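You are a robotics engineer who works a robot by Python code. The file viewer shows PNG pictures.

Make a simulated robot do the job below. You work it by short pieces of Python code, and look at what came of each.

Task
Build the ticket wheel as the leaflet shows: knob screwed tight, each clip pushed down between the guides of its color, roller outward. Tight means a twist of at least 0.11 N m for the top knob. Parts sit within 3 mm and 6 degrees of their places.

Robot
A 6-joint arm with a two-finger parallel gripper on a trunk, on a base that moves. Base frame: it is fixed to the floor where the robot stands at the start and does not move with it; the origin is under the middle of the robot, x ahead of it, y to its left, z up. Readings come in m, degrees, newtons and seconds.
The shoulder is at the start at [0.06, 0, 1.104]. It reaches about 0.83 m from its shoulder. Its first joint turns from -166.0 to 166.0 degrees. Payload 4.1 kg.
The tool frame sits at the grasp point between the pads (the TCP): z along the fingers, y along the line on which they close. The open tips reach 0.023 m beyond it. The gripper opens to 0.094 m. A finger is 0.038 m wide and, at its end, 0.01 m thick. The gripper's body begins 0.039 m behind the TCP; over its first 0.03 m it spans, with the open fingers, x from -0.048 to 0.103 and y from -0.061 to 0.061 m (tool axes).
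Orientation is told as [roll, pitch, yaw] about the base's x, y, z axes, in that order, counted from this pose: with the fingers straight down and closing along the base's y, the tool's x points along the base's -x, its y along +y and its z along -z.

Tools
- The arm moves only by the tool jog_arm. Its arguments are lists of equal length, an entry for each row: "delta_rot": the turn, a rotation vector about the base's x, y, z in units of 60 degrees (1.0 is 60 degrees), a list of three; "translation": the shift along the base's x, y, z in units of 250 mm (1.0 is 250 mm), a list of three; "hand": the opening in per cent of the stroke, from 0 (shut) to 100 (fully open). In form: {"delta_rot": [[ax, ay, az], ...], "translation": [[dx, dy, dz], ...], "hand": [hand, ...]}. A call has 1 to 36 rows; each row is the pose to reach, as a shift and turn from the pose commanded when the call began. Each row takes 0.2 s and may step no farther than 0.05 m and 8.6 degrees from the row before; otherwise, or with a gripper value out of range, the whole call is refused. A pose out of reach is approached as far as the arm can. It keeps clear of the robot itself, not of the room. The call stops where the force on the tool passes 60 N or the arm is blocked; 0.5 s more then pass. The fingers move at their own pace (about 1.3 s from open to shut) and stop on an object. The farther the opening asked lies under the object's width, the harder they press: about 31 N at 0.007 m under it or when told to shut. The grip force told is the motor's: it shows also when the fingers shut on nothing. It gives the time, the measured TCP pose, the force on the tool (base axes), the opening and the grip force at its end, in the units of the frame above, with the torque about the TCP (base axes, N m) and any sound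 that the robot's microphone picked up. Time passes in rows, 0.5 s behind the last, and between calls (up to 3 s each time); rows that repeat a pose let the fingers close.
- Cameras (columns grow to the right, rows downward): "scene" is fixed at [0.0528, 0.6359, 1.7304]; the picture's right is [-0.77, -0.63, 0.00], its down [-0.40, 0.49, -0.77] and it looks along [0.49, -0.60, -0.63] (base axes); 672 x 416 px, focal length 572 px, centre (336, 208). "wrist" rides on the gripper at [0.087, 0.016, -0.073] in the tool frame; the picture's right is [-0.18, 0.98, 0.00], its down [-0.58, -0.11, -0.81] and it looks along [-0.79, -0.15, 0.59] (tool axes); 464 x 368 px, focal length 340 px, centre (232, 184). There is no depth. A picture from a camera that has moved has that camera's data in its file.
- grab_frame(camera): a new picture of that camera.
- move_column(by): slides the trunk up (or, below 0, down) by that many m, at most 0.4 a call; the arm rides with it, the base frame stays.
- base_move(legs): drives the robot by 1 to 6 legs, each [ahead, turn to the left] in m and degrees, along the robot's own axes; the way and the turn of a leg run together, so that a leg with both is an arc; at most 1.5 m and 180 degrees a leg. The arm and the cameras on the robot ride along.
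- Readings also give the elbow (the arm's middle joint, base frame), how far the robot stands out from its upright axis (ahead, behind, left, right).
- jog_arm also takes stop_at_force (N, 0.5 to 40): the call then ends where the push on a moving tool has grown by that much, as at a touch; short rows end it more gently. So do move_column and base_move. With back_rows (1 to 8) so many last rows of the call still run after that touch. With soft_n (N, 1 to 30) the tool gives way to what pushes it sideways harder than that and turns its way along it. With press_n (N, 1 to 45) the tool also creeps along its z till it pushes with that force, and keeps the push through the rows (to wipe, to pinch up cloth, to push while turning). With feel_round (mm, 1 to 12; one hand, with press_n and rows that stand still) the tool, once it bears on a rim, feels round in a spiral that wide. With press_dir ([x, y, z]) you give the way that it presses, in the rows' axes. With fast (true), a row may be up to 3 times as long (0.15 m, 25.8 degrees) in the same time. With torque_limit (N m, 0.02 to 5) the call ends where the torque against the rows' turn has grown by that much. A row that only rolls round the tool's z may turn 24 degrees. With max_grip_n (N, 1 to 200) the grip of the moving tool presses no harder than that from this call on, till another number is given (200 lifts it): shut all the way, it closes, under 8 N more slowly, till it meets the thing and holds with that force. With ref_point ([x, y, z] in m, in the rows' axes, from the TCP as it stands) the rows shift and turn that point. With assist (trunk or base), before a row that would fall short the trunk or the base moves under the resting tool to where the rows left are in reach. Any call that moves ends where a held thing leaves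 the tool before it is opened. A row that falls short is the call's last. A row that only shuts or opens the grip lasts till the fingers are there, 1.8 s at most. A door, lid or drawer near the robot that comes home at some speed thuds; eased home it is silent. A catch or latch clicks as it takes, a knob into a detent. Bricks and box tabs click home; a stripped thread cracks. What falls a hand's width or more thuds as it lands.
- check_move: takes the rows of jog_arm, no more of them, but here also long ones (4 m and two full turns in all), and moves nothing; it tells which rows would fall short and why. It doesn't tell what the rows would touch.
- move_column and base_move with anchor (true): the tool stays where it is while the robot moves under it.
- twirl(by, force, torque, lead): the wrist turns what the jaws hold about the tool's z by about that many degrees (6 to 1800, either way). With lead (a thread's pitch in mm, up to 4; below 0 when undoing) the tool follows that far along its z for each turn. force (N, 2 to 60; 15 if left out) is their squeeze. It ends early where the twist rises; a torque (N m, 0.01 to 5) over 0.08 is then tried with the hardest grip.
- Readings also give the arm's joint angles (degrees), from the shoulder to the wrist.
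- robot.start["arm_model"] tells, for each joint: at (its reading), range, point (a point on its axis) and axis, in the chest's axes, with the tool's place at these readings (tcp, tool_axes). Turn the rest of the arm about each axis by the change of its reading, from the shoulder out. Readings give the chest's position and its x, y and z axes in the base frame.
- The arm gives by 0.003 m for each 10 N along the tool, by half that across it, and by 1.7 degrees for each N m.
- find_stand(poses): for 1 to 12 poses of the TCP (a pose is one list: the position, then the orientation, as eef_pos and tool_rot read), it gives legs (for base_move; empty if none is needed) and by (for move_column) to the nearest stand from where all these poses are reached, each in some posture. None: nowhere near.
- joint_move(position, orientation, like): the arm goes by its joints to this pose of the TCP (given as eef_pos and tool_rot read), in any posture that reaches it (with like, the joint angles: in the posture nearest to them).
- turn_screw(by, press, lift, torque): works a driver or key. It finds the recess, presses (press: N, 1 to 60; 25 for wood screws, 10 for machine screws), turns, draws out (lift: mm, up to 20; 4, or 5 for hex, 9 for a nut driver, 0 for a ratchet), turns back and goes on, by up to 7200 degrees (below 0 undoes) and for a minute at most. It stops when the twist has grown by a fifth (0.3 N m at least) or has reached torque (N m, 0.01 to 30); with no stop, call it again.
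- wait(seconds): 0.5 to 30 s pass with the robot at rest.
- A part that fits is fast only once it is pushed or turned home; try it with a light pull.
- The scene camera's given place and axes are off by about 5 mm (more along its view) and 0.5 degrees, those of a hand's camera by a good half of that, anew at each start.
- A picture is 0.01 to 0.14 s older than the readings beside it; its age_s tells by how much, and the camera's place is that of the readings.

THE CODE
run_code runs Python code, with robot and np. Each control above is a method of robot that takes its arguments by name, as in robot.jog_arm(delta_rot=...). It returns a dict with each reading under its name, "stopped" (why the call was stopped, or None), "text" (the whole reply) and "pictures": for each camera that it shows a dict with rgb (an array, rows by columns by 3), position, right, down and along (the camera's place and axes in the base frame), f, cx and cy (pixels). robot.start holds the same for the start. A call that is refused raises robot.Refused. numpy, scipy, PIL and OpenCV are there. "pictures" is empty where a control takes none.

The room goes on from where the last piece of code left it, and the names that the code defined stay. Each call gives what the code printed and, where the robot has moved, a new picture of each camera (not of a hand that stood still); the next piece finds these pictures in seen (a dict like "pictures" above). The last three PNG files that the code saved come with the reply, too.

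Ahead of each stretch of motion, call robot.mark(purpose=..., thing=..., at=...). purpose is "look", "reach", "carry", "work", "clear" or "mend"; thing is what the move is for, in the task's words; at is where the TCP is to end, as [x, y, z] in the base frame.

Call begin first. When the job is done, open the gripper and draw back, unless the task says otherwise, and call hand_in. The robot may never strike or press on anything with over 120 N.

Request:
begin()

```text
The code runs in /workdir/runs/start0.
time_s: 0.0
eef_pos: [0.4153, -0.0483, 1.1617]
tool_rot: [0.0, 0.0, 0.0]
ft_force: [-0.2, -0.3, -0.3]
moment: [0.0, 0.0, 0.02]
finger_gap: 0.0939
grip_force: 0.1
joint angles: [7.7, -1.3, 0.0, 110.6, 0.0, 70.7, -7.7]
elbow: [0.09, -0.0033, 1.4167]
trunk travel left (down, up): [-0.534, 0.056]
robot x, y, heading: [0.0009, 0.0019, 0.0]
stands out: [0.464, 0.255, 0.27, 0.268]
chest position: [-0.0009, 0.0009, 1.1034]
chest axes: [[1.0, 0.0, 0.0], [0.0, 1.0, 0.0], [0.0, 0.0, 1.0]]
at 0 s; pictures: scene, wrist
```

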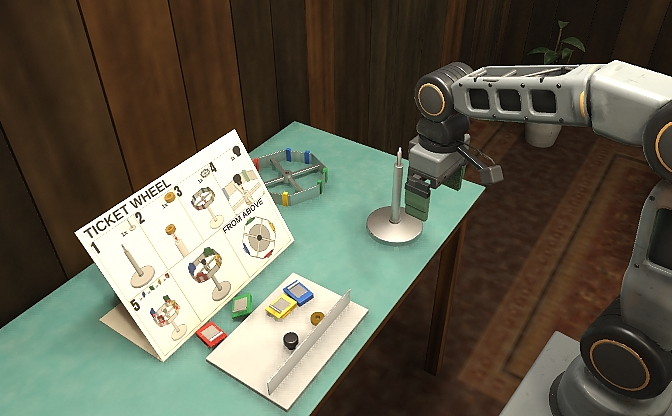

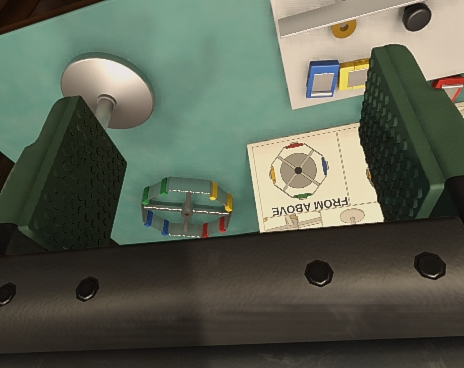

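```python
from PIL import Image
import cv2, json
S=robot.start
print(S.keys())
for k,v in S.items():
    if k not in('pictures',): print(k, v)
for c,p in S['pictures'].items():
    print(c,{k:v for k,v in p.items() if k!='rgb'})
def crop(p,box,s,name):
    rgb=p['rgb'] if isinstance(p,dict) else p
    im=Image.fromarray(rgb.astype(np.uint8)).crop(box)
    im=im.resize((int(im.width*s),int(im.height*s)),Image.BICUBIC); im.save(name)
sc=S['pictures']['scene']; wr=S['pictures']['wrist']
crop(sc,(65,120,305,370),5,'a.png')
crop(sc,(185,260,385,416),6,'b.png')
crop(sc,(240,130,440,260),6,'c.png')
```

```text
dict_keys(['stopped', 'text', 'time_s', 'eef_pos', 'tool_rot', 'ft_force', 'moment', 'finger_gap', 'grip_force', 'joint angles', 'elbow', 'trunk travel left (down, up)', 'robot x, y, heading', 'stands out', 'chest position', 'chest axes', 'pictures', 'arm_model'])
stopped None
text time_s: 0.0
eef_pos: [0.4153, -0.0483, 1.1617]
tool_rot: [0.0, 0.0, 0.0]
ft_force: [-0.2, -0.3, -0.3]
moment: [0.0, 0.0, 0.02]
finger_gap: 0.0939
grip_force: 0.1
joint angles: [7.7, -1.3, 0.0, 110.6, 0.0, 70.7, -7.7]
elbow: [0.09, -0.0033, 1.4167]
trunk travel left (down, up): [-0.534, 0.056]
robot x, y, heading: [0.0009, 0.0019, 0.0]
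stands out: [0.464, 0.255, 0.27, 0.268]
chest position: [-0.0009, 0.0009, 1.1034]
chest axes: [[1.0, 0.0, 0.0], [0.0, 1.0, 0.0], [0.0, 0.0, 1.0]]
time_s 0.0
eef_pos [0.4153, -0.0483, 1.1617]
tool_rot [0.0, 0.0, 0.0]
ft_force [-0.2, -0.3, -0.3]
moment [0.0, 0.0, 0.02]
finger_gap 0.0939
grip_force 0.1
joint angles [7.7, -1.3, 0.0, 110.6, 0.0, 70.7, -7.7]
elbow [0.09, -0.0033, 1.4167]
trunk travel left (down, up) [-0.534, 0.056]
robot x, y, heading [0.0009, 0.0019, 0.0]
stands out [0.464, 0.255, 0.27, 0.268]
chest position [-0.0009, 0.0009, 1.1034]
chest axes [[1.0, 0.0, 0.0], [0.0, 1.0, 0.0], [0.0, 0.0, 1.0]]
arm_model {'at': [7.75, -1.32, 0.0, 110.62, -0.01, 70.71, -7.74], 'range': [[-164.0, 164.0], [-84.0, 118.0], [0.0, 0.0], [2.0, 147.0], [-164.0, 164.0], [-115.0, 115.0], [-172.0, 172.0]], 'point': [[0.06, 0.0, -0.1608], [0.06, -0.0001, 0.0001], [0.0579, 0.0002, 0.0937], [0.0888, -0.004, 0.313], [0.2015, -0.0193, 0.3116], [0.4157, -0.0485, 0.2359], [0.4156, -0.0485, 0.1659]], 'axis': [[0.0, 0.0, -1.0], [0.1348, 0.9909, 0.0], [0.0, 0.0, 0.0], [0.1348, 0.9909, 0.0], [0.9352, -0.1272, -0.3305], [0.1348, 0.9909, -0.0001], [-0.0001, 0.0, -1.0]], 'slides': [False, False, False, False, False, False, False], 'tcp': [0.4156, -0.0485, 0.0589], 'tool_axes': [[-1.0, 0.0, 0.0001], [0.0, 1.0, 0.0], [-0.0001, 0.0, -1.0]]}
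scene {'position': array([0.0528, 0.6359, 1.7304]), 'right': array([-0.7736, -0.6336,  0.    ]), 'down': array([-0.4008,  0.4893, -0.7745]), 'along': array([ 0.4908, -0.5992, -0.6325]), 'f': 571.5, 'cx': 336.0, 'cy': 208.0, 'age_s': 0.092}
wrist {'position': array([ 0.3294, -0.032 ,  1.2367]), 'right': array([1.833e-01, 9.831e-01, 4.000e-04]), 'down': array([ 0.5825, -0.109 ,  0.8056]), 'along': array([ 0.792 , -0.1474, -0.5926]), 'f': 339.8, 'cx': 232.0, 'cy': 184.0, 'age_s': 0.022}
at 0 s; pictures: a.png, b.png, c.png
```

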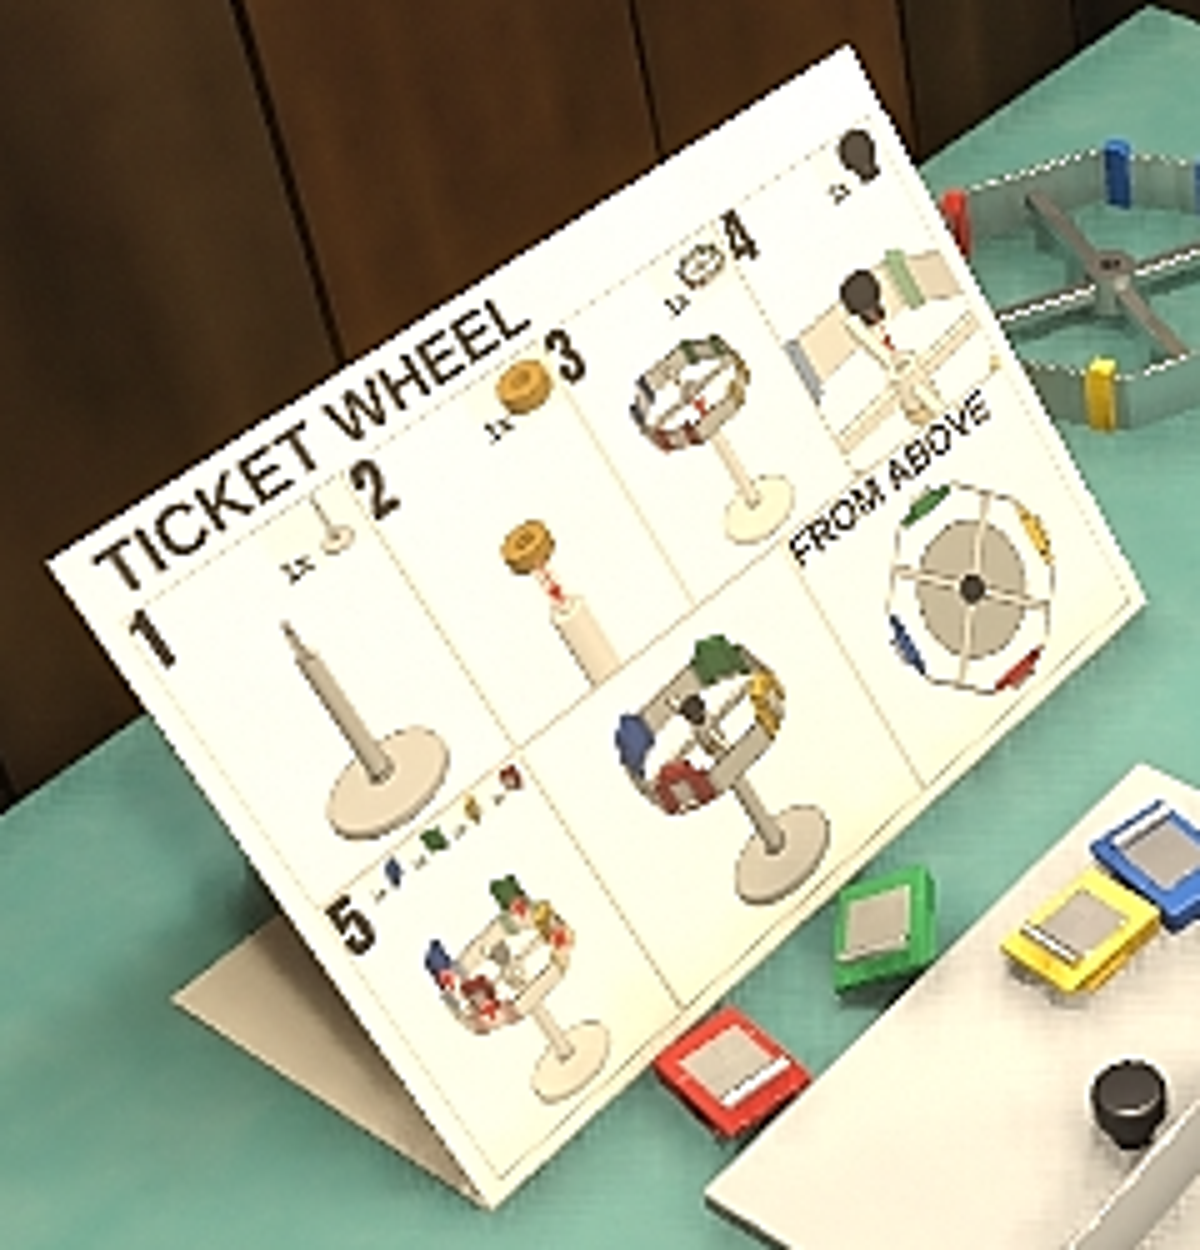

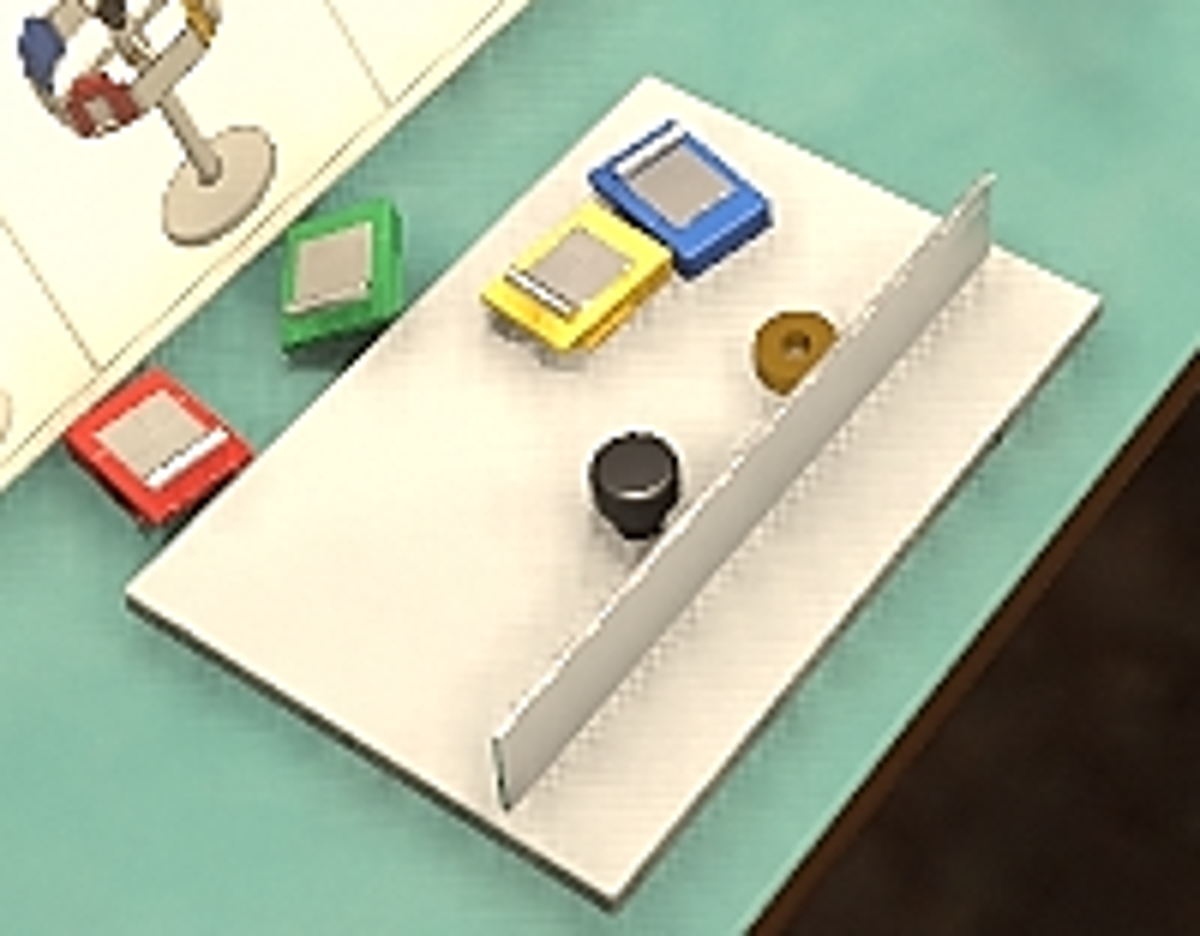

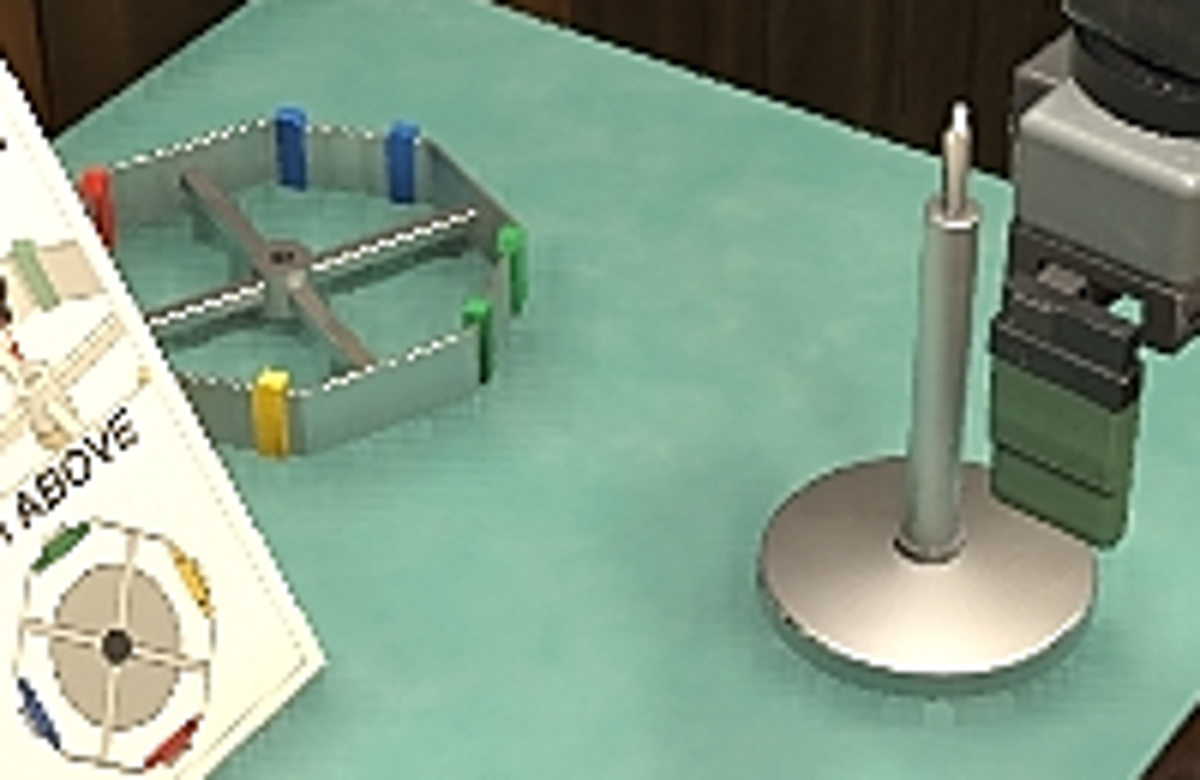

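```python
def grab(cam,n=6):
    ps=[robot.grab_frame(camera=cam)['pictures'][cam] for i in range(n)]
    p=dict(ps[-1]); p['rgb']=np.mean([q['rgb'].astype(float) for q in ps],0).round().astype(np.uint8)
    return p
r=robot.grab_frame(camera='scene'); print(r.keys(), r['text'])
sc=grab('scene',8); wr=grab('wrist',8)
sc0=sc; wr0=wr
src=np.float32([[65+46/5,120+563/5],[65+848/5,120+44/5],[65+1146/5,120+600/5],[65+493/5,120+1210/5]])-0.5
dst=np.float32([[0,0],[1500,0],[1500,1100],[0,1100]])
H=cv2.getPerspectiveTransform(src,dst)
Image.fromarray(cv2.warpPerspective(sc['rgb'],H,(1500,1100),flags=cv2.INTER_CUBIC)).save('a.png')
crop(wr,(0,0,464,260),3.3,'b.png')
crop(wr,(264,0,464,130),7,'c.png')
```

```text
dict_keys(['stopped', 'text', 'taken', 'pictures']) taken
at 0 s; pictures: a.png, b.png, c.png
```

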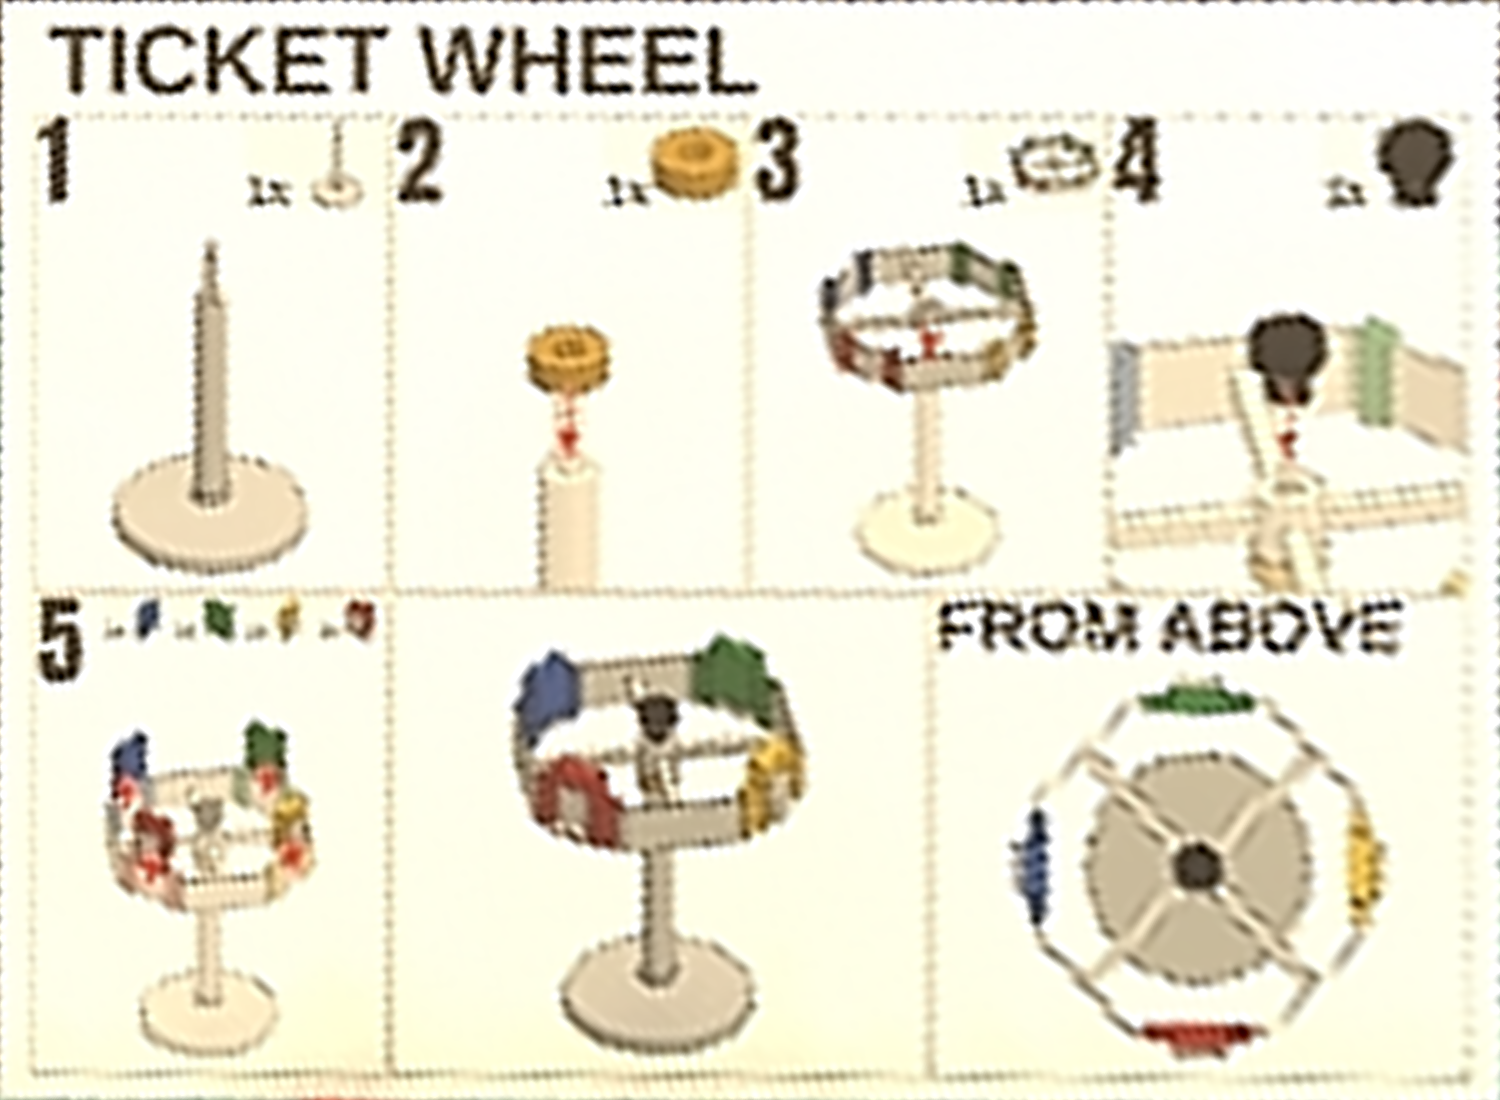

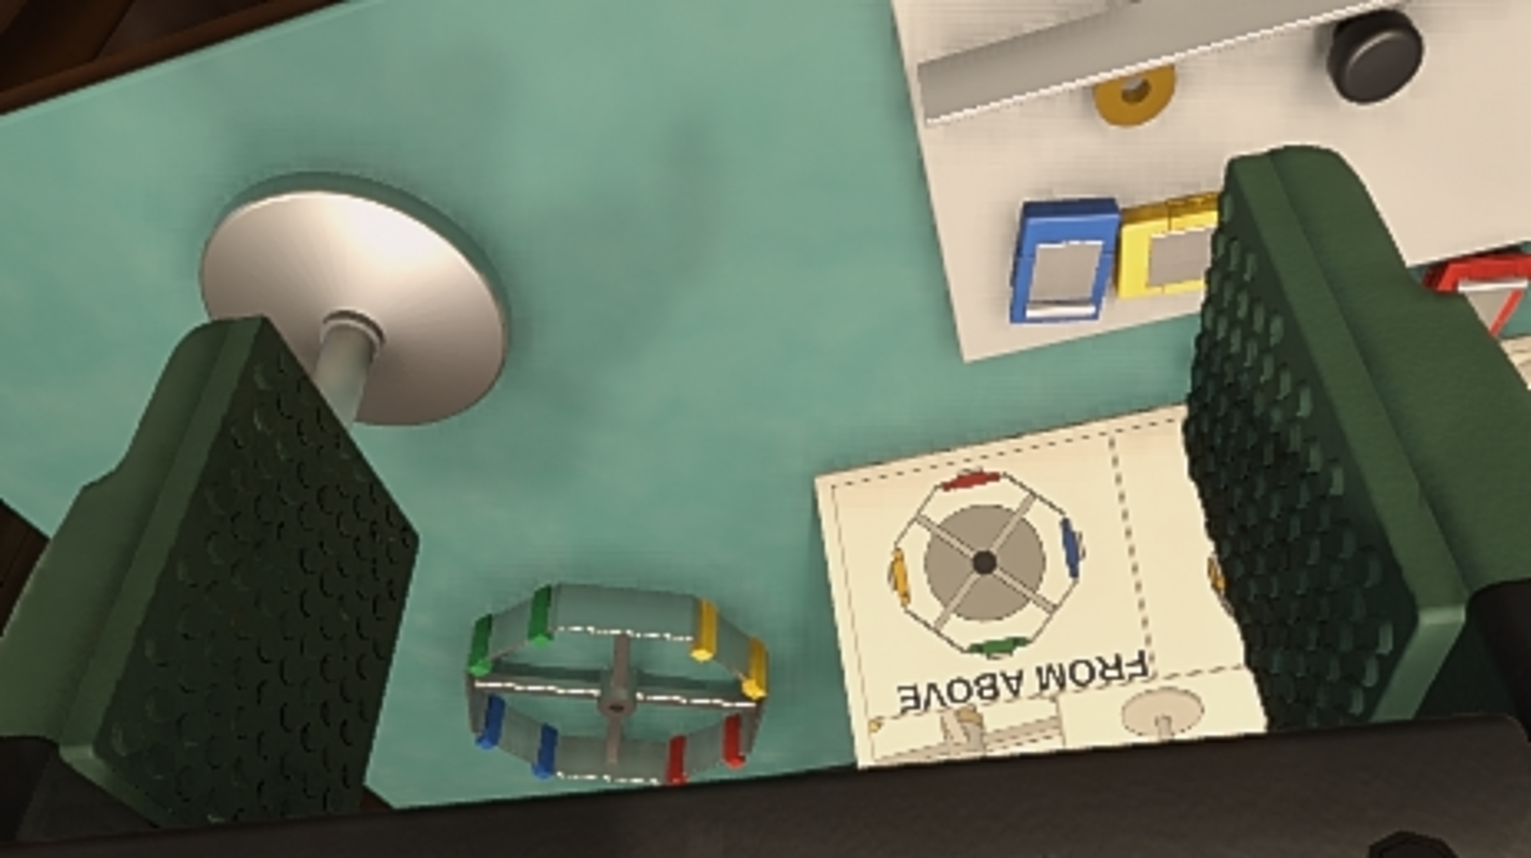

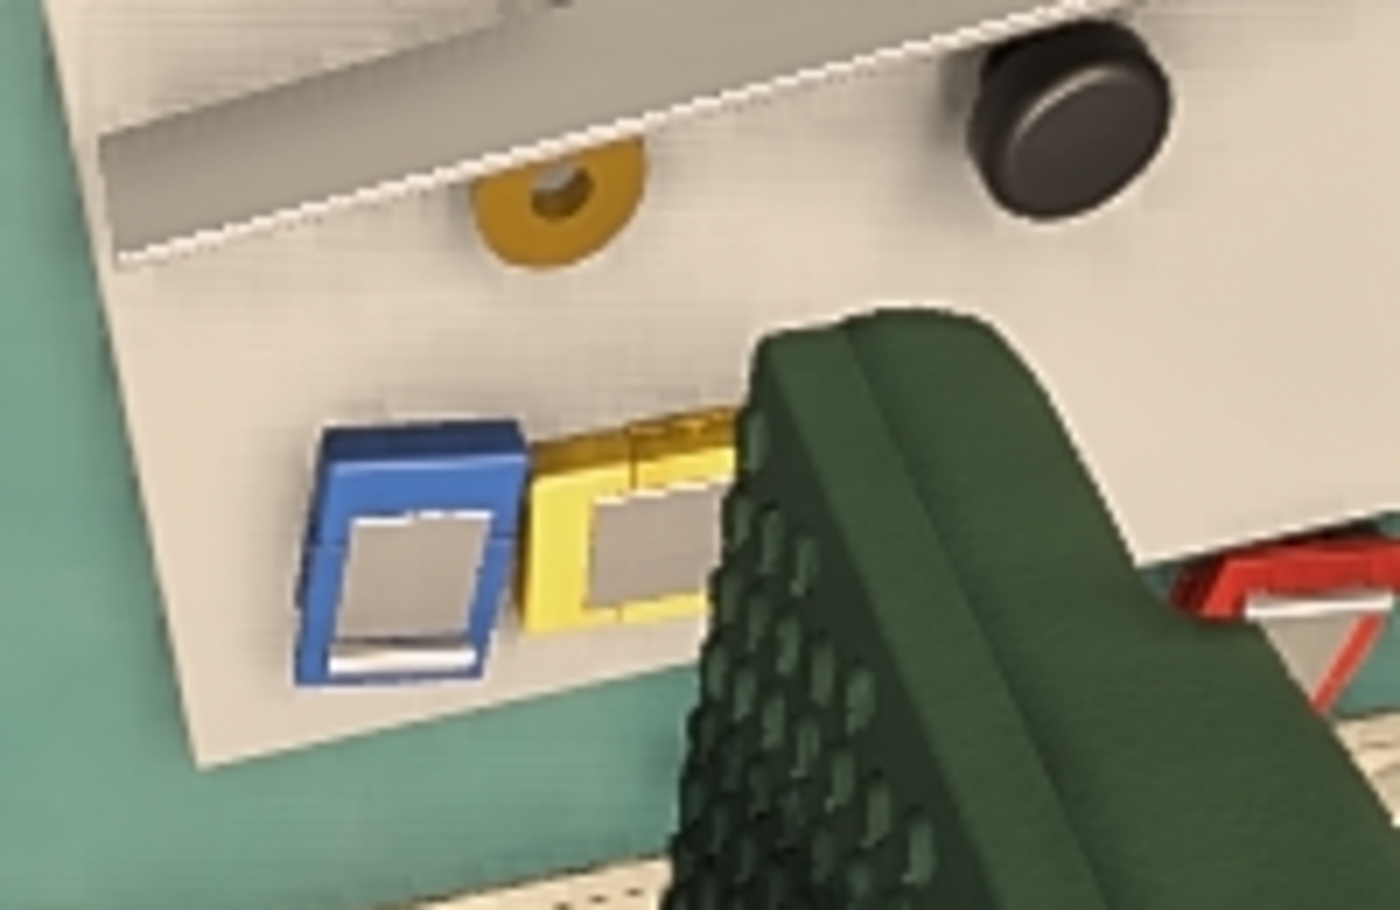

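```python
np.set_printoptions(precision=4,suppress=True,linewidth=150)
from scipy.spatial.transform import Rotation as Rot
from scipy.optimize import least_squares
def ray(p,u,v):
    d=np.array(p['along'])+np.array(p['right'])*(u-p['cx'])/p['f']+np.array(p['down'])*(v-p['cy'])/p['f']
    return np.array(p['position'],float),d/np.linalg.norm(d)
def proj(p,X):
    d=np.asarray(X,float)-p['position']; z=d@p['along']
    return np.stack([p['cx']+p['f']*(d@p['right'])/z,p['cy']+p['f']*(d@p['down'])/z],-1)
def tri(*obs):
    A=np.zeros((3,3));b=np.zeros(3)
    for p,u,v in obs:
        o,d=ray(p,u,v);M=np.eye(3)-np.outer(d,d);A+=M;b+=M@o
    X=np.linalg.solve(A,b)
    return X,[np.round(proj(p,X)-[u,v],1) for p,u,v in obs]
def onz(p,u,v,z):
    o,d=ray(p,u,v);return o+d*(z-o[2])/d[2]
B=lambda x,y:(185+x/6,260+y/6); C=lambda x,y:(240+x/6,130+y/6); W=lambda x,y:(x/3.3,y/3.3); W2=lambda x,y:(264+x/7,y/7)
pts={'traycorner':(B(650,75),W2(200,768)),'washer':(B(796,343),W2(561,190)),'knobtop':(B(635,462),W2(1083,140)),
'railtop':(B(992,176),W2(120,262)),'railbot':(B(990,247),W2(100,137)),'hub':(C(285,257),W(617,707)),'leafcorner':(C(326,662),W(815,478)),
'green1':(C(511,235),W(479,668)),'green2':(C(477,308),W(541,637)),'yel':(C(272,378),W(703,654)),'blue1':(C(291,114),W(545,773)),'blue2':(C(402,128),W(487,743)),
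'blueclip':(B(672,122),W2(297,685)),'blueclip2':(B(770,203),W2(325,470)),'standbase':(C(929,543),W(352,335))}
for k,(a,b) in pts.items(): print(k,*tri((sc,*a),(wr,*b)))
```

```text
traycorner [ 0.7036 -0.0023  0.8128] [array([-1.5, -3.2]), array([ 0.5, -5. ])]
washer [0.5741 0.0661 0.8184] [array([-2.2, -2.8]), array([ 0.1, -6.3])]
knobtop [0.571  0.1483 0.8369] [array([-2.1, -2.7]), array([ 0.5, -6. ])]
railtop [ 0.5536 -0.0146  0.8494] [array([-2.5, -3.1]), array([-0.3, -7.4])]
railbot [ 0.5535 -0.015   0.8106] [array([-2.2, -2.5]), array([-0.5, -6.1])]
hub [ 0.9413 -0.2448  0.8423] [array([ 0., -2.]), array([ 1. , -2.2])]
leafcorner [ 0.7764 -0.0862  0.8089] [array([-1., -3.]), array([ 0.7, -4.1])]
green1 [ 0.8631 -0.3084  0.8542] [array([ 0.1, -1.9]), array([ 1.1, -2.2])]
green2 [ 0.8442 -0.2625  0.8494] [array([-0.1, -2. ]), array([ 1. , -2.4])]
yel [ 0.8809 -0.1718  0.848 ] [array([-0.2, -2.2]), array([ 0.9, -2.6])]
blue1 [ 1.0025 -0.3157  0.8546] [array([ 0.2, -1.4]), array([ 0.8, -1.4])]
blue2 [ 0.9563 -0.3412  0.8531] [array([ 0.2, -1.4]), array([ 0.9, -1.4])]
blueclip [0.6736 0.0183 0.8241] [array([-1.7, -3.2]), array([ 0.5, -5.4])]
blueclip2 [0.6222 0.0242 0.8214] [array([-2.1, -3.2]), array([ 0.2, -6.2])]
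standbase [ 0.6178 -0.2743  0.8334] [array([-1.4, -3.1]), array([ 0.1, -5.7])]
at 0 s; pictures: none, as the robot has not moved
```

```python
for uv in [(486,187),(309,416),(295,121),(0,328)]: print('table',onz(sc,*uv,0.80))
for uv in [W(0,120),W(355,0)]: print('table w',onz(wr,*uv,0.80))
for z in (0.3,0.5,0.7,0.85,0.9,0.94): print(z,onz(sc,556,332,z),onz(sc,499,416,z),onz(sc,580,342,z))
print('leg',onz(sc,433,374,0))
print(proj(sc,[0.06,0,1.104]),proj(sc,[0.06,0,0.943]),proj(sc,S['eef_pos']))
crop(sc,(400,130,672,416),4,'a.png')
print(robot.find_stand(poses=[[0.941,-0.245,0.85,0,0,0],[0.574,0.066,0.835,0,0,0],[0.618,-0.274,1.1,0,0,0],[0.571,0.148,0.84,0,0,0]]))
print(robot.find_stand(poses=[[0.941,-0.245,0.85,0,-30,0],[0.574,0.066,0.835,0,0,0],[0.618,-0.274,1.1,0,0,0],[0.571,0.148,0.84,0,0,0]]))
```

```text
table [ 0.5187 -0.5709  0.8   ]
table [0.441  0.2379 0.8   ]
table [ 1.1508 -0.5     0.8   ]
table [1.0608 0.4909 0.8   ]
table w [ 0.521  -0.3892  0.8   ]
table w [ 0.5032 -0.2223  0.8   ]
0.3 [ 0.2423 -0.6809  0.3   ] [ 0.2472 -0.3056  0.3   ] [ 0.1697 -0.6906  0.3   ]
0.5 [ 0.2158 -0.4967  0.5   ] [ 0.22   -0.1739  0.5   ] [ 0.1534 -0.5052  0.5   ]
0.7 [ 0.1893 -0.3126  0.7   ] [ 0.1929 -0.0423  0.7   ] [ 0.137  -0.3197  0.7   ]
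0.85 [ 0.1694 -0.1746  0.85  ] [0.1725 0.0564 0.85  ] [ 0.1248 -0.1806  0.85  ]
0.9 [ 0.1628 -0.1285  0.9   ] [0.1657 0.0893 0.9   ] [ 0.1207 -0.1342  0.9   ]
0.94 [ 0.1575 -0.0917  0.94  ] [0.1602 0.1157 0.94  ] [ 0.1174 -0.0971  0.94  ]
leg [ 0.5433 -0.5035  0.    ]
[626.8407 333.2522] [593.284  399.5433] [428.3233 184.1103]
{'stopped': None, 'text': 'legs: [[0.0, -31.0], [0.4373, 0.0], [0.0, 46.0]]\nby: 0.0', 'legs': [[0.0, -31.0], [0.4373, 0.0], [0.0, 46.0]], 'by': 0.0, 'pictures': {}}
{'stopped': None, 'text': 'legs: [[0.0, -26.6], [0.3354, 0.0], [0.0, 26.6]]\nby: 0.0', 'legs': [[0.0, -26.6], [0.3354, 0.0], [0.0, 26.6]], 'by': 0.0, 'pictures': {}}
at 0 s; pictures: scene, wrist, a.png
```

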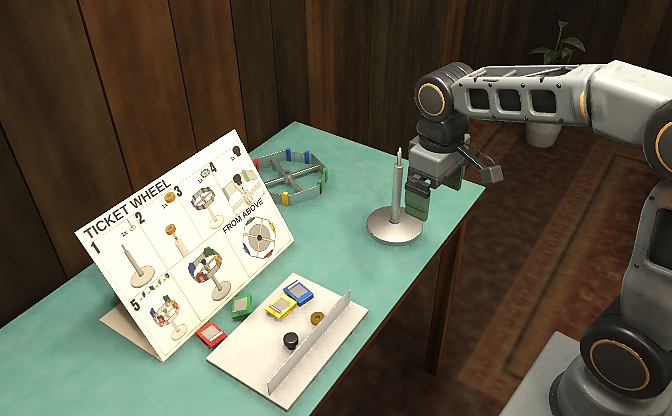

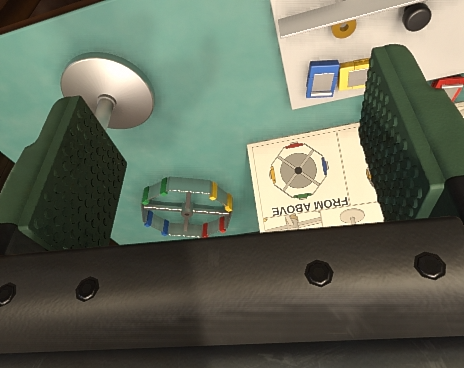

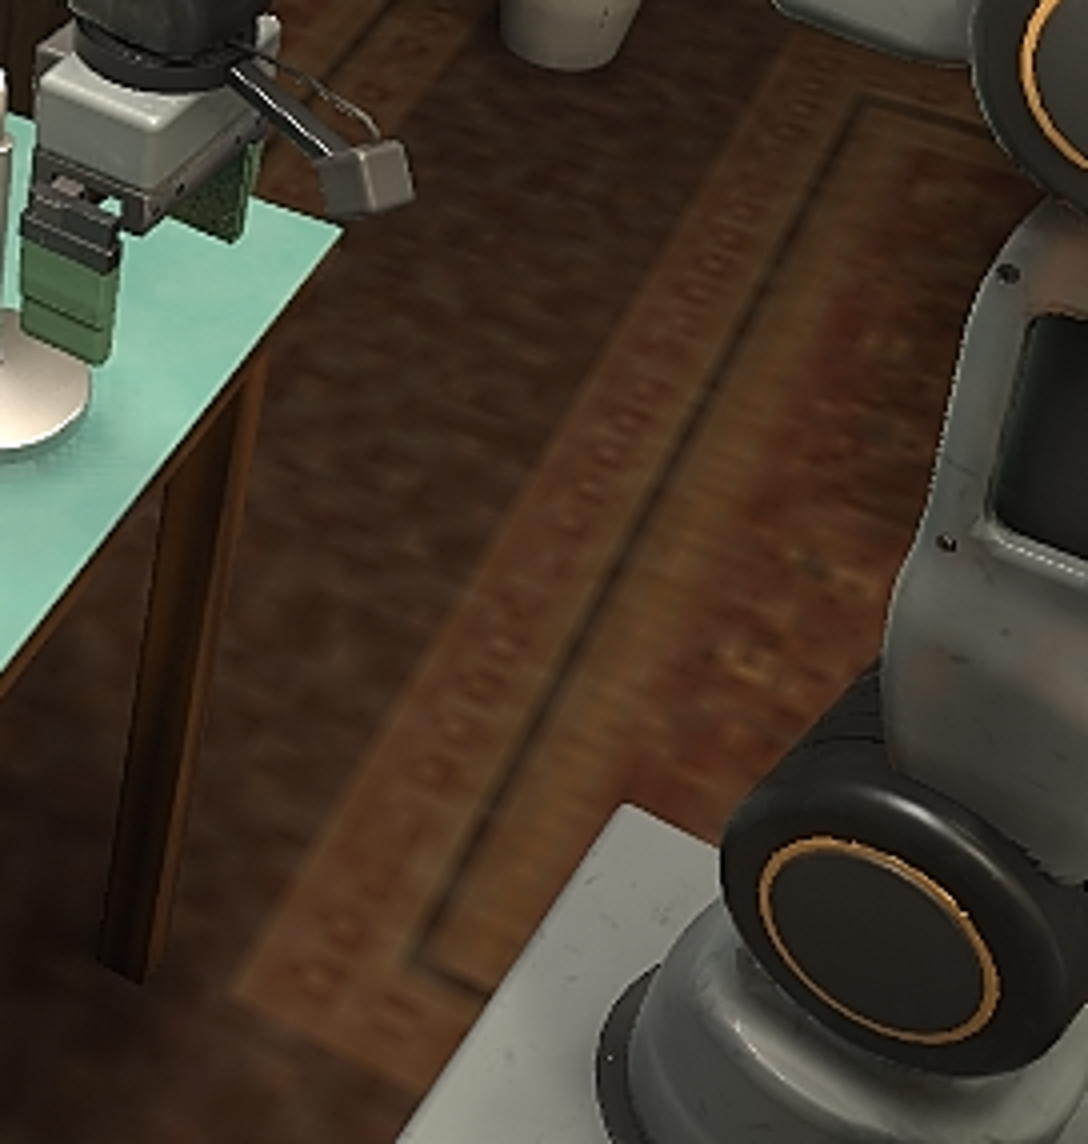

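```python
def corr(p,x):
    # x: 3 translation (cam axes), 3 rotation (cam axes)
    R=np.stack([p['right'],p['down'],p['along']],1).astype(float)
    U,_,Vt=np.linalg.svd(R);R=U@Vt
    R2=R@Rot.from_rotvec(x[3:6]).as_matrix()
    q=dict(p);q['position']=np.array(p['position'])+R@x[:3];q['right'],q['down'],q['along']=R2.T
    return q
def res(x):
    a=corr(sc0,x[:6]);b=corr(wr0,x[6:12]);r=[]
    for k,(u,v) in pts.items():
        X,_=tri((a,*u),(b,*v)); r+=list((proj(a,X)-u)/0.4)+list((proj(b,X)-v)/0.4)
    r+=list(x[:3]/0.004)+list(x[3:6]/0.006)+list(x[6:9]/0.002)+list(x[9:]/0.004)
    return np.array(r)
o=least_squares(res,np.zeros(12),x_scale=0.003);xs=o.x[:6];xw=o.x[6:];print(o.x,o.cost)
a=corr(sc0,xs);b=corr(wr0,xw)
for k,(u,v) in pts.items(): print(k,*tri((a,*u),(b,*v)))
def topview(p,x0,x1,y0,y1,z,res_=0.00025,name=None,grid=0.02):
    # up = +x, left = +y
    xx=np.arange(x1,x0,-res_);yy=np.arange(y1,y0,-res_)
    X,Y=np.meshgrid(xx,yy,indexing='ij');P=np.stack([X,Y,np.full_like(X,z)],-1)
    uv=proj(p,P)-0.5
    im=cv2.remap(p['rgb'],uv[...,0].astype(np.float32),uv[...,1].astype(np.float32),cv2.INTER_CUBIC)
    if grid:
        for gx in np.arange(np.ceil(x0/grid)*grid,x1,grid):
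            i=int(round((x1-gx)/res_));cv2.putText(im,'%.2f'%gx,(0,i),0,0.45,(255,0,255),1)
            for gy in np.arange(np.ceil(y0/grid)*grid,y1,grid):
                j=int(round((y1-gy)/res_));cv2.circle(im,(j,i),1,(255,0,255),-1)
        for gy in np.arange(np.ceil(y0/grid)*grid,y1,grid):
            j=int(round((y1-gy)/res_));cv2.putText(im,'%.2f'%gy,(j-15,12),0,0.45,(255,0,255),1)
    if name: Image.fromarray(im).save(name)
    return im
topview(a,0.5,0.85,-0.04,0.3,0.815,0.0003,'a.png');
```

```text
[-0.0007 -0.0039 -0.0001  0.0045 -0.009  -0.0028  0.0003 -0.001  -0.      0.0002 -0.0037 -0.0001] 9.357000618450535
traycorner [ 0.7184 -0.0047  0.8053] [array([-0.1, -0.2]), array([ 0. , -0.3])]
washer [0.5826 0.0655 0.8167] [array([0.1, 0.1]), array([0. , 0.2])]
knobtop [0.5788 0.1483 0.8357] [array([0.1, 0.2]), array([-0. ,  0.4])]
railtop [ 0.5625 -0.0159  0.8474] [array([-0.1, -0.2]), array([-0. , -0.4])]
railbot [ 0.5619 -0.0162  0.8093] [array([0.3, 0.3]), array([0.1, 0.7])]
hub [ 0.9816 -0.2636  0.8203] [array([ 0. , -0.1]), array([ 0. , -0.1])]
leafcorner [ 0.7978 -0.0925  0.7963] [array([-0.1, -0.2]), array([ 0. , -0.2])]
green1 [ 0.907  -0.336   0.8267] [array([ 0., -0.]), array([ 0., -0.])]
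green2 [ 0.8825 -0.2841  0.8255] [array([0. , 0.1]), array([-0.1,  0.2])]
yel [ 0.9131 -0.1844  0.8304] [array([0. , 0.1]), array([-0. ,  0.1])]
blue1 [ 1.051  -0.3414  0.8297] [array([-0. ,  0.1]), array([-0.1,  0.1])]
blue2 [ 1.0061 -0.3709  0.8255] [array([-0. ,  0.2]), array([-0.1,  0.2])]
blueclip [0.6866 0.0165 0.8182] [array([-0.1, -0.2]), array([ 0. , -0.4])]
blueclip2 [0.633  0.0228 0.8173] [array([-0.2, -0.3]), array([ 0. , -0.5])]
standbase [ 0.6421 -0.2942  0.8114] [array([0., 0.]), array([0., 0.])]
at 0 s; pictures: a.png
```

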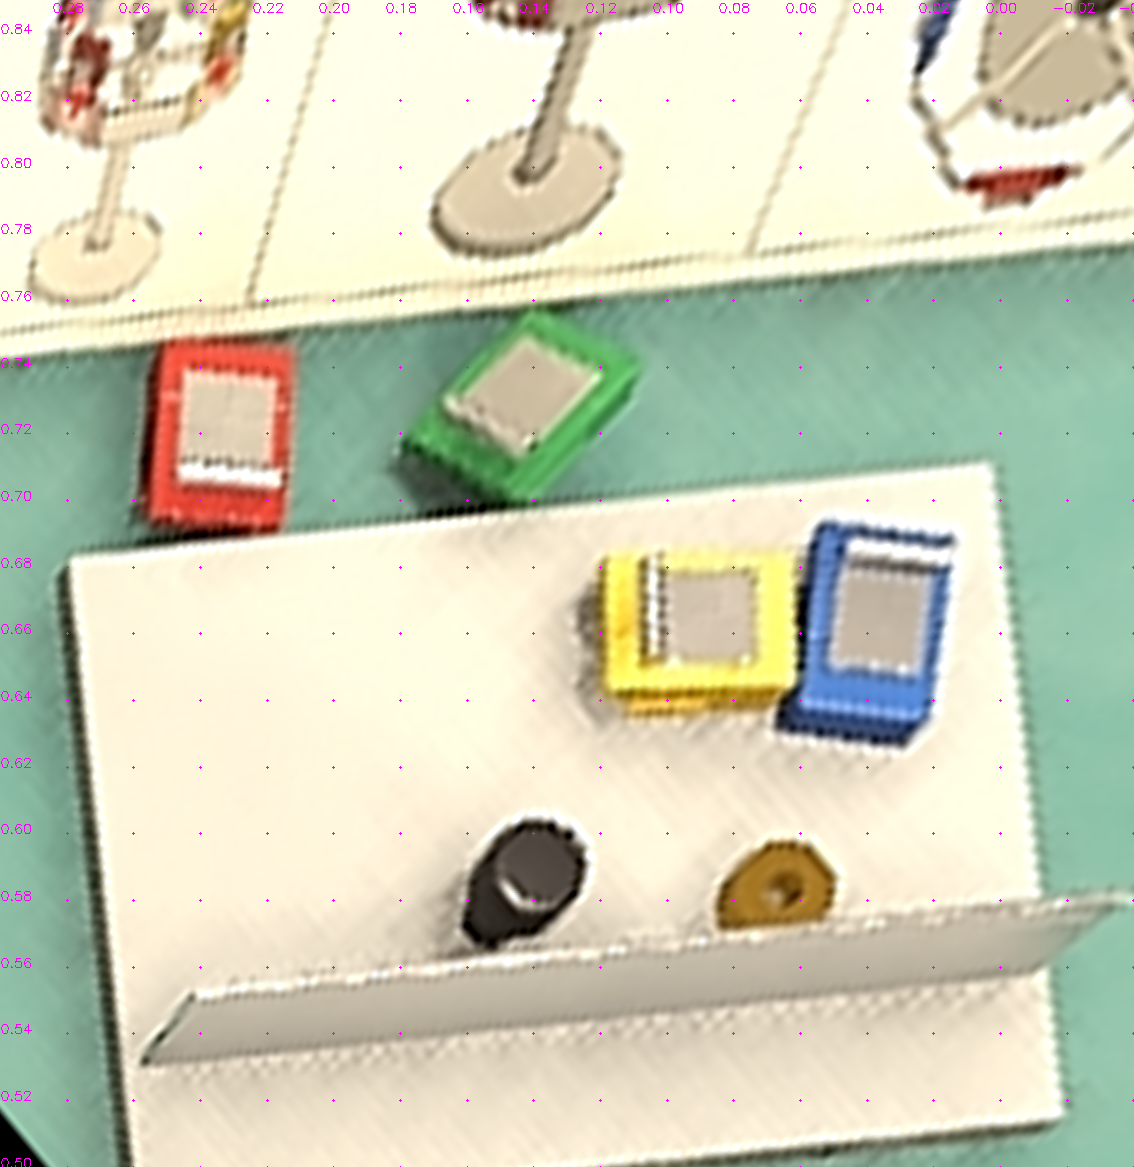

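```python
from scipy.spatial.transform import Slerp
from scipy.interpolate import PchipInterpolator
R0=np.diag([-1.,1,-1])
def RPY(r,p,y): return Rot.from_euler('xyz',[r,p,y],degrees=True).as_matrix()@R0
def toRPY(R): return Rot.from_matrix(R@R0.T).as_euler('xyz',degrees=True)
st=dict(S)
def upd(r,show=True):
    global st
    st={**st,**r}
    if show: print({k:v for k,v in r.items() if k not in ('pictures','text','chest axes','stands out','elbow','arm_model')})
    return r
def cur(): return np.array(st['eef_pos'],float),RPY(*st['tool_rot'])
hand_cmd=100.
def path_rows(wps,v=0.04,w=7.5,p0=None,Rs=None,h0=None,ease=True,blend=0.0):
    # wps: list of (pos,R or None,hand or None); polyline with rounded corners
    if p0 is None: p0,Rs=cur()
    P=[np.array(p0,float)];Q=[Rs];Hh=[hand_cmd if h0 is None else h0]
    for p,R,h in wps:
        P.append(np.array(p,float));Q.append(Q[-1] if R is None else R);Hh.append(Hh[-1] if h is None else h)
    T=[0]
    for i in range(1,len(P)):
        T.append(T[-1]+max(np.linalg.norm(P[i]-P[i-1])/v,np.degrees(Rot.from_matrix(Q[i]@Q[i-1].T).magnitude())/w,0.3))
    T=np.array(T);fp=PchipInterpolator(T,np.array(P));fq=Slerp(T,Rot.from_matrix(np.array(Q)))
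    n=max(int(np.ceil(T[-1])),1)
    while True:
        wts=np.ones(n)
        if ease and n>=4: wts[0]=wts[-1]=0.5
        t=np.clip(np.cumsum(wts)/wts.sum()*T[-1],0,T[-1])
        pp=fp(t);qq=fq(t).as_matrix();hh=np.interp(t,T,Hh)
        dp=np.linalg.norm(np.diff(np.vstack([P[0],pp]),axis=0),axis=1).max()
        qa=np.concatenate([[Q[0]],qq]);dq=max(np.degrees(Rot.from_matrix(qa[i+1]@qa[i].T).magnitude()) for i in range(n))
        if dp<=min(0.049,v*1.25) and dq<=min(8.5,w*1.15): break
        n+=1
    return pp,qq,hh
def rows_args(pp,qq,hh,p0=None,Rs=None):
    if p0 is None: p0,Rs=cur()
    return dict(delta_rot=[(np.degrees(Rot.from_matrix(q@Rs.T).as_rotvec())/60).tolist() for q in qq],translation=((np.array(pp)-p0)/0.25).tolist(),hand=[float(h) for h in hh])
def run_rows(pp,qq,hh,show=True,**kw):
    global hand_cmd
    k=int(np.ceil(len(pp)/36));m=int(np.ceil(len(pp)/k))
    for i in range(0,len(pp),m):
        r=upd(robot.jog_arm(**rows_args(pp[i:i+m],qq[i:i+m],hh[i:i+m]),**kw),show)
        hand_cmd=float(hh[i:i+m][-1])
        if r['stopped']: break
    return r
def go(wps,v=0.04,w=7.5,show=True,**kw):
    return run_rows(*path_rows(wps,v,w),show=show,**kw)
def chk(wps,v=0.04,w=7.5):
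    a=rows_args(*path_rows(wps,v,w));print(len(a['hand']),robot.check_move(**a)['text'])
views={}
def snap(name,n=4):
    views[name]={'w':grab('wrist',n),'s':grab('scene',n),'p':cur()[0],'R':cur()[1],'gap':st['finger_gap']}
    return views[name]
views['v0']={'w':wr0,'s':sc0,'p':cur()[0],'R':cur()[1],'gap':st['finger_gap']}
robot.mark(purpose='reach',thing='washer',at=[0.58,0.065,0.835])
r=go([([0.545,0.05,0.99],RPY(0,0,5.5),100)])
V=snap('v1');crop(V['w'],(0,0,464,260),3.3,'a.png')
print({k:v for k,v in V['w'].items() if k!='rgb'})
```

```text
{'stopped': None, 'time_s': 1.7, 'eef_pos': [0.5451, 0.0488, 0.9897], 'tool_rot': [0.0, 0.1, 5.5], 'ft_force': [0.4, 0.3, 0.0], 'moment': [-0.02, 0.01, 0.01], 'finger_gap': 0.0939, 'grip_force': 0.0, 'joint angles': [-5.9, 32.9, 0.0, 94.9, 0.0, 52.2, 0.3], "joints allow a turn about the tool's z of": [170.0, -170.0], 'trunk travel left (down, up)': [-0.534, 0.056], 'robot x, y, heading': [0.0009, 0.0019, 0.0], 'chest position': [-0.0011, 0.0008, 1.1034]}
{'position': array([0.4576, 0.057 , 1.0651]), 'right': array([ 0.0881,  0.9961, -0.001 ]), 'down': array([ 0.591 , -0.0515,  0.805 ]), 'along': array([ 0.8018, -0.0716, -0.5932]), 'f': 339.8, 'cx': 232.0, 'cy': 184.0, 'age_s': 0.026}
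at 2 s; pictures: scene, wrist, a.png
```

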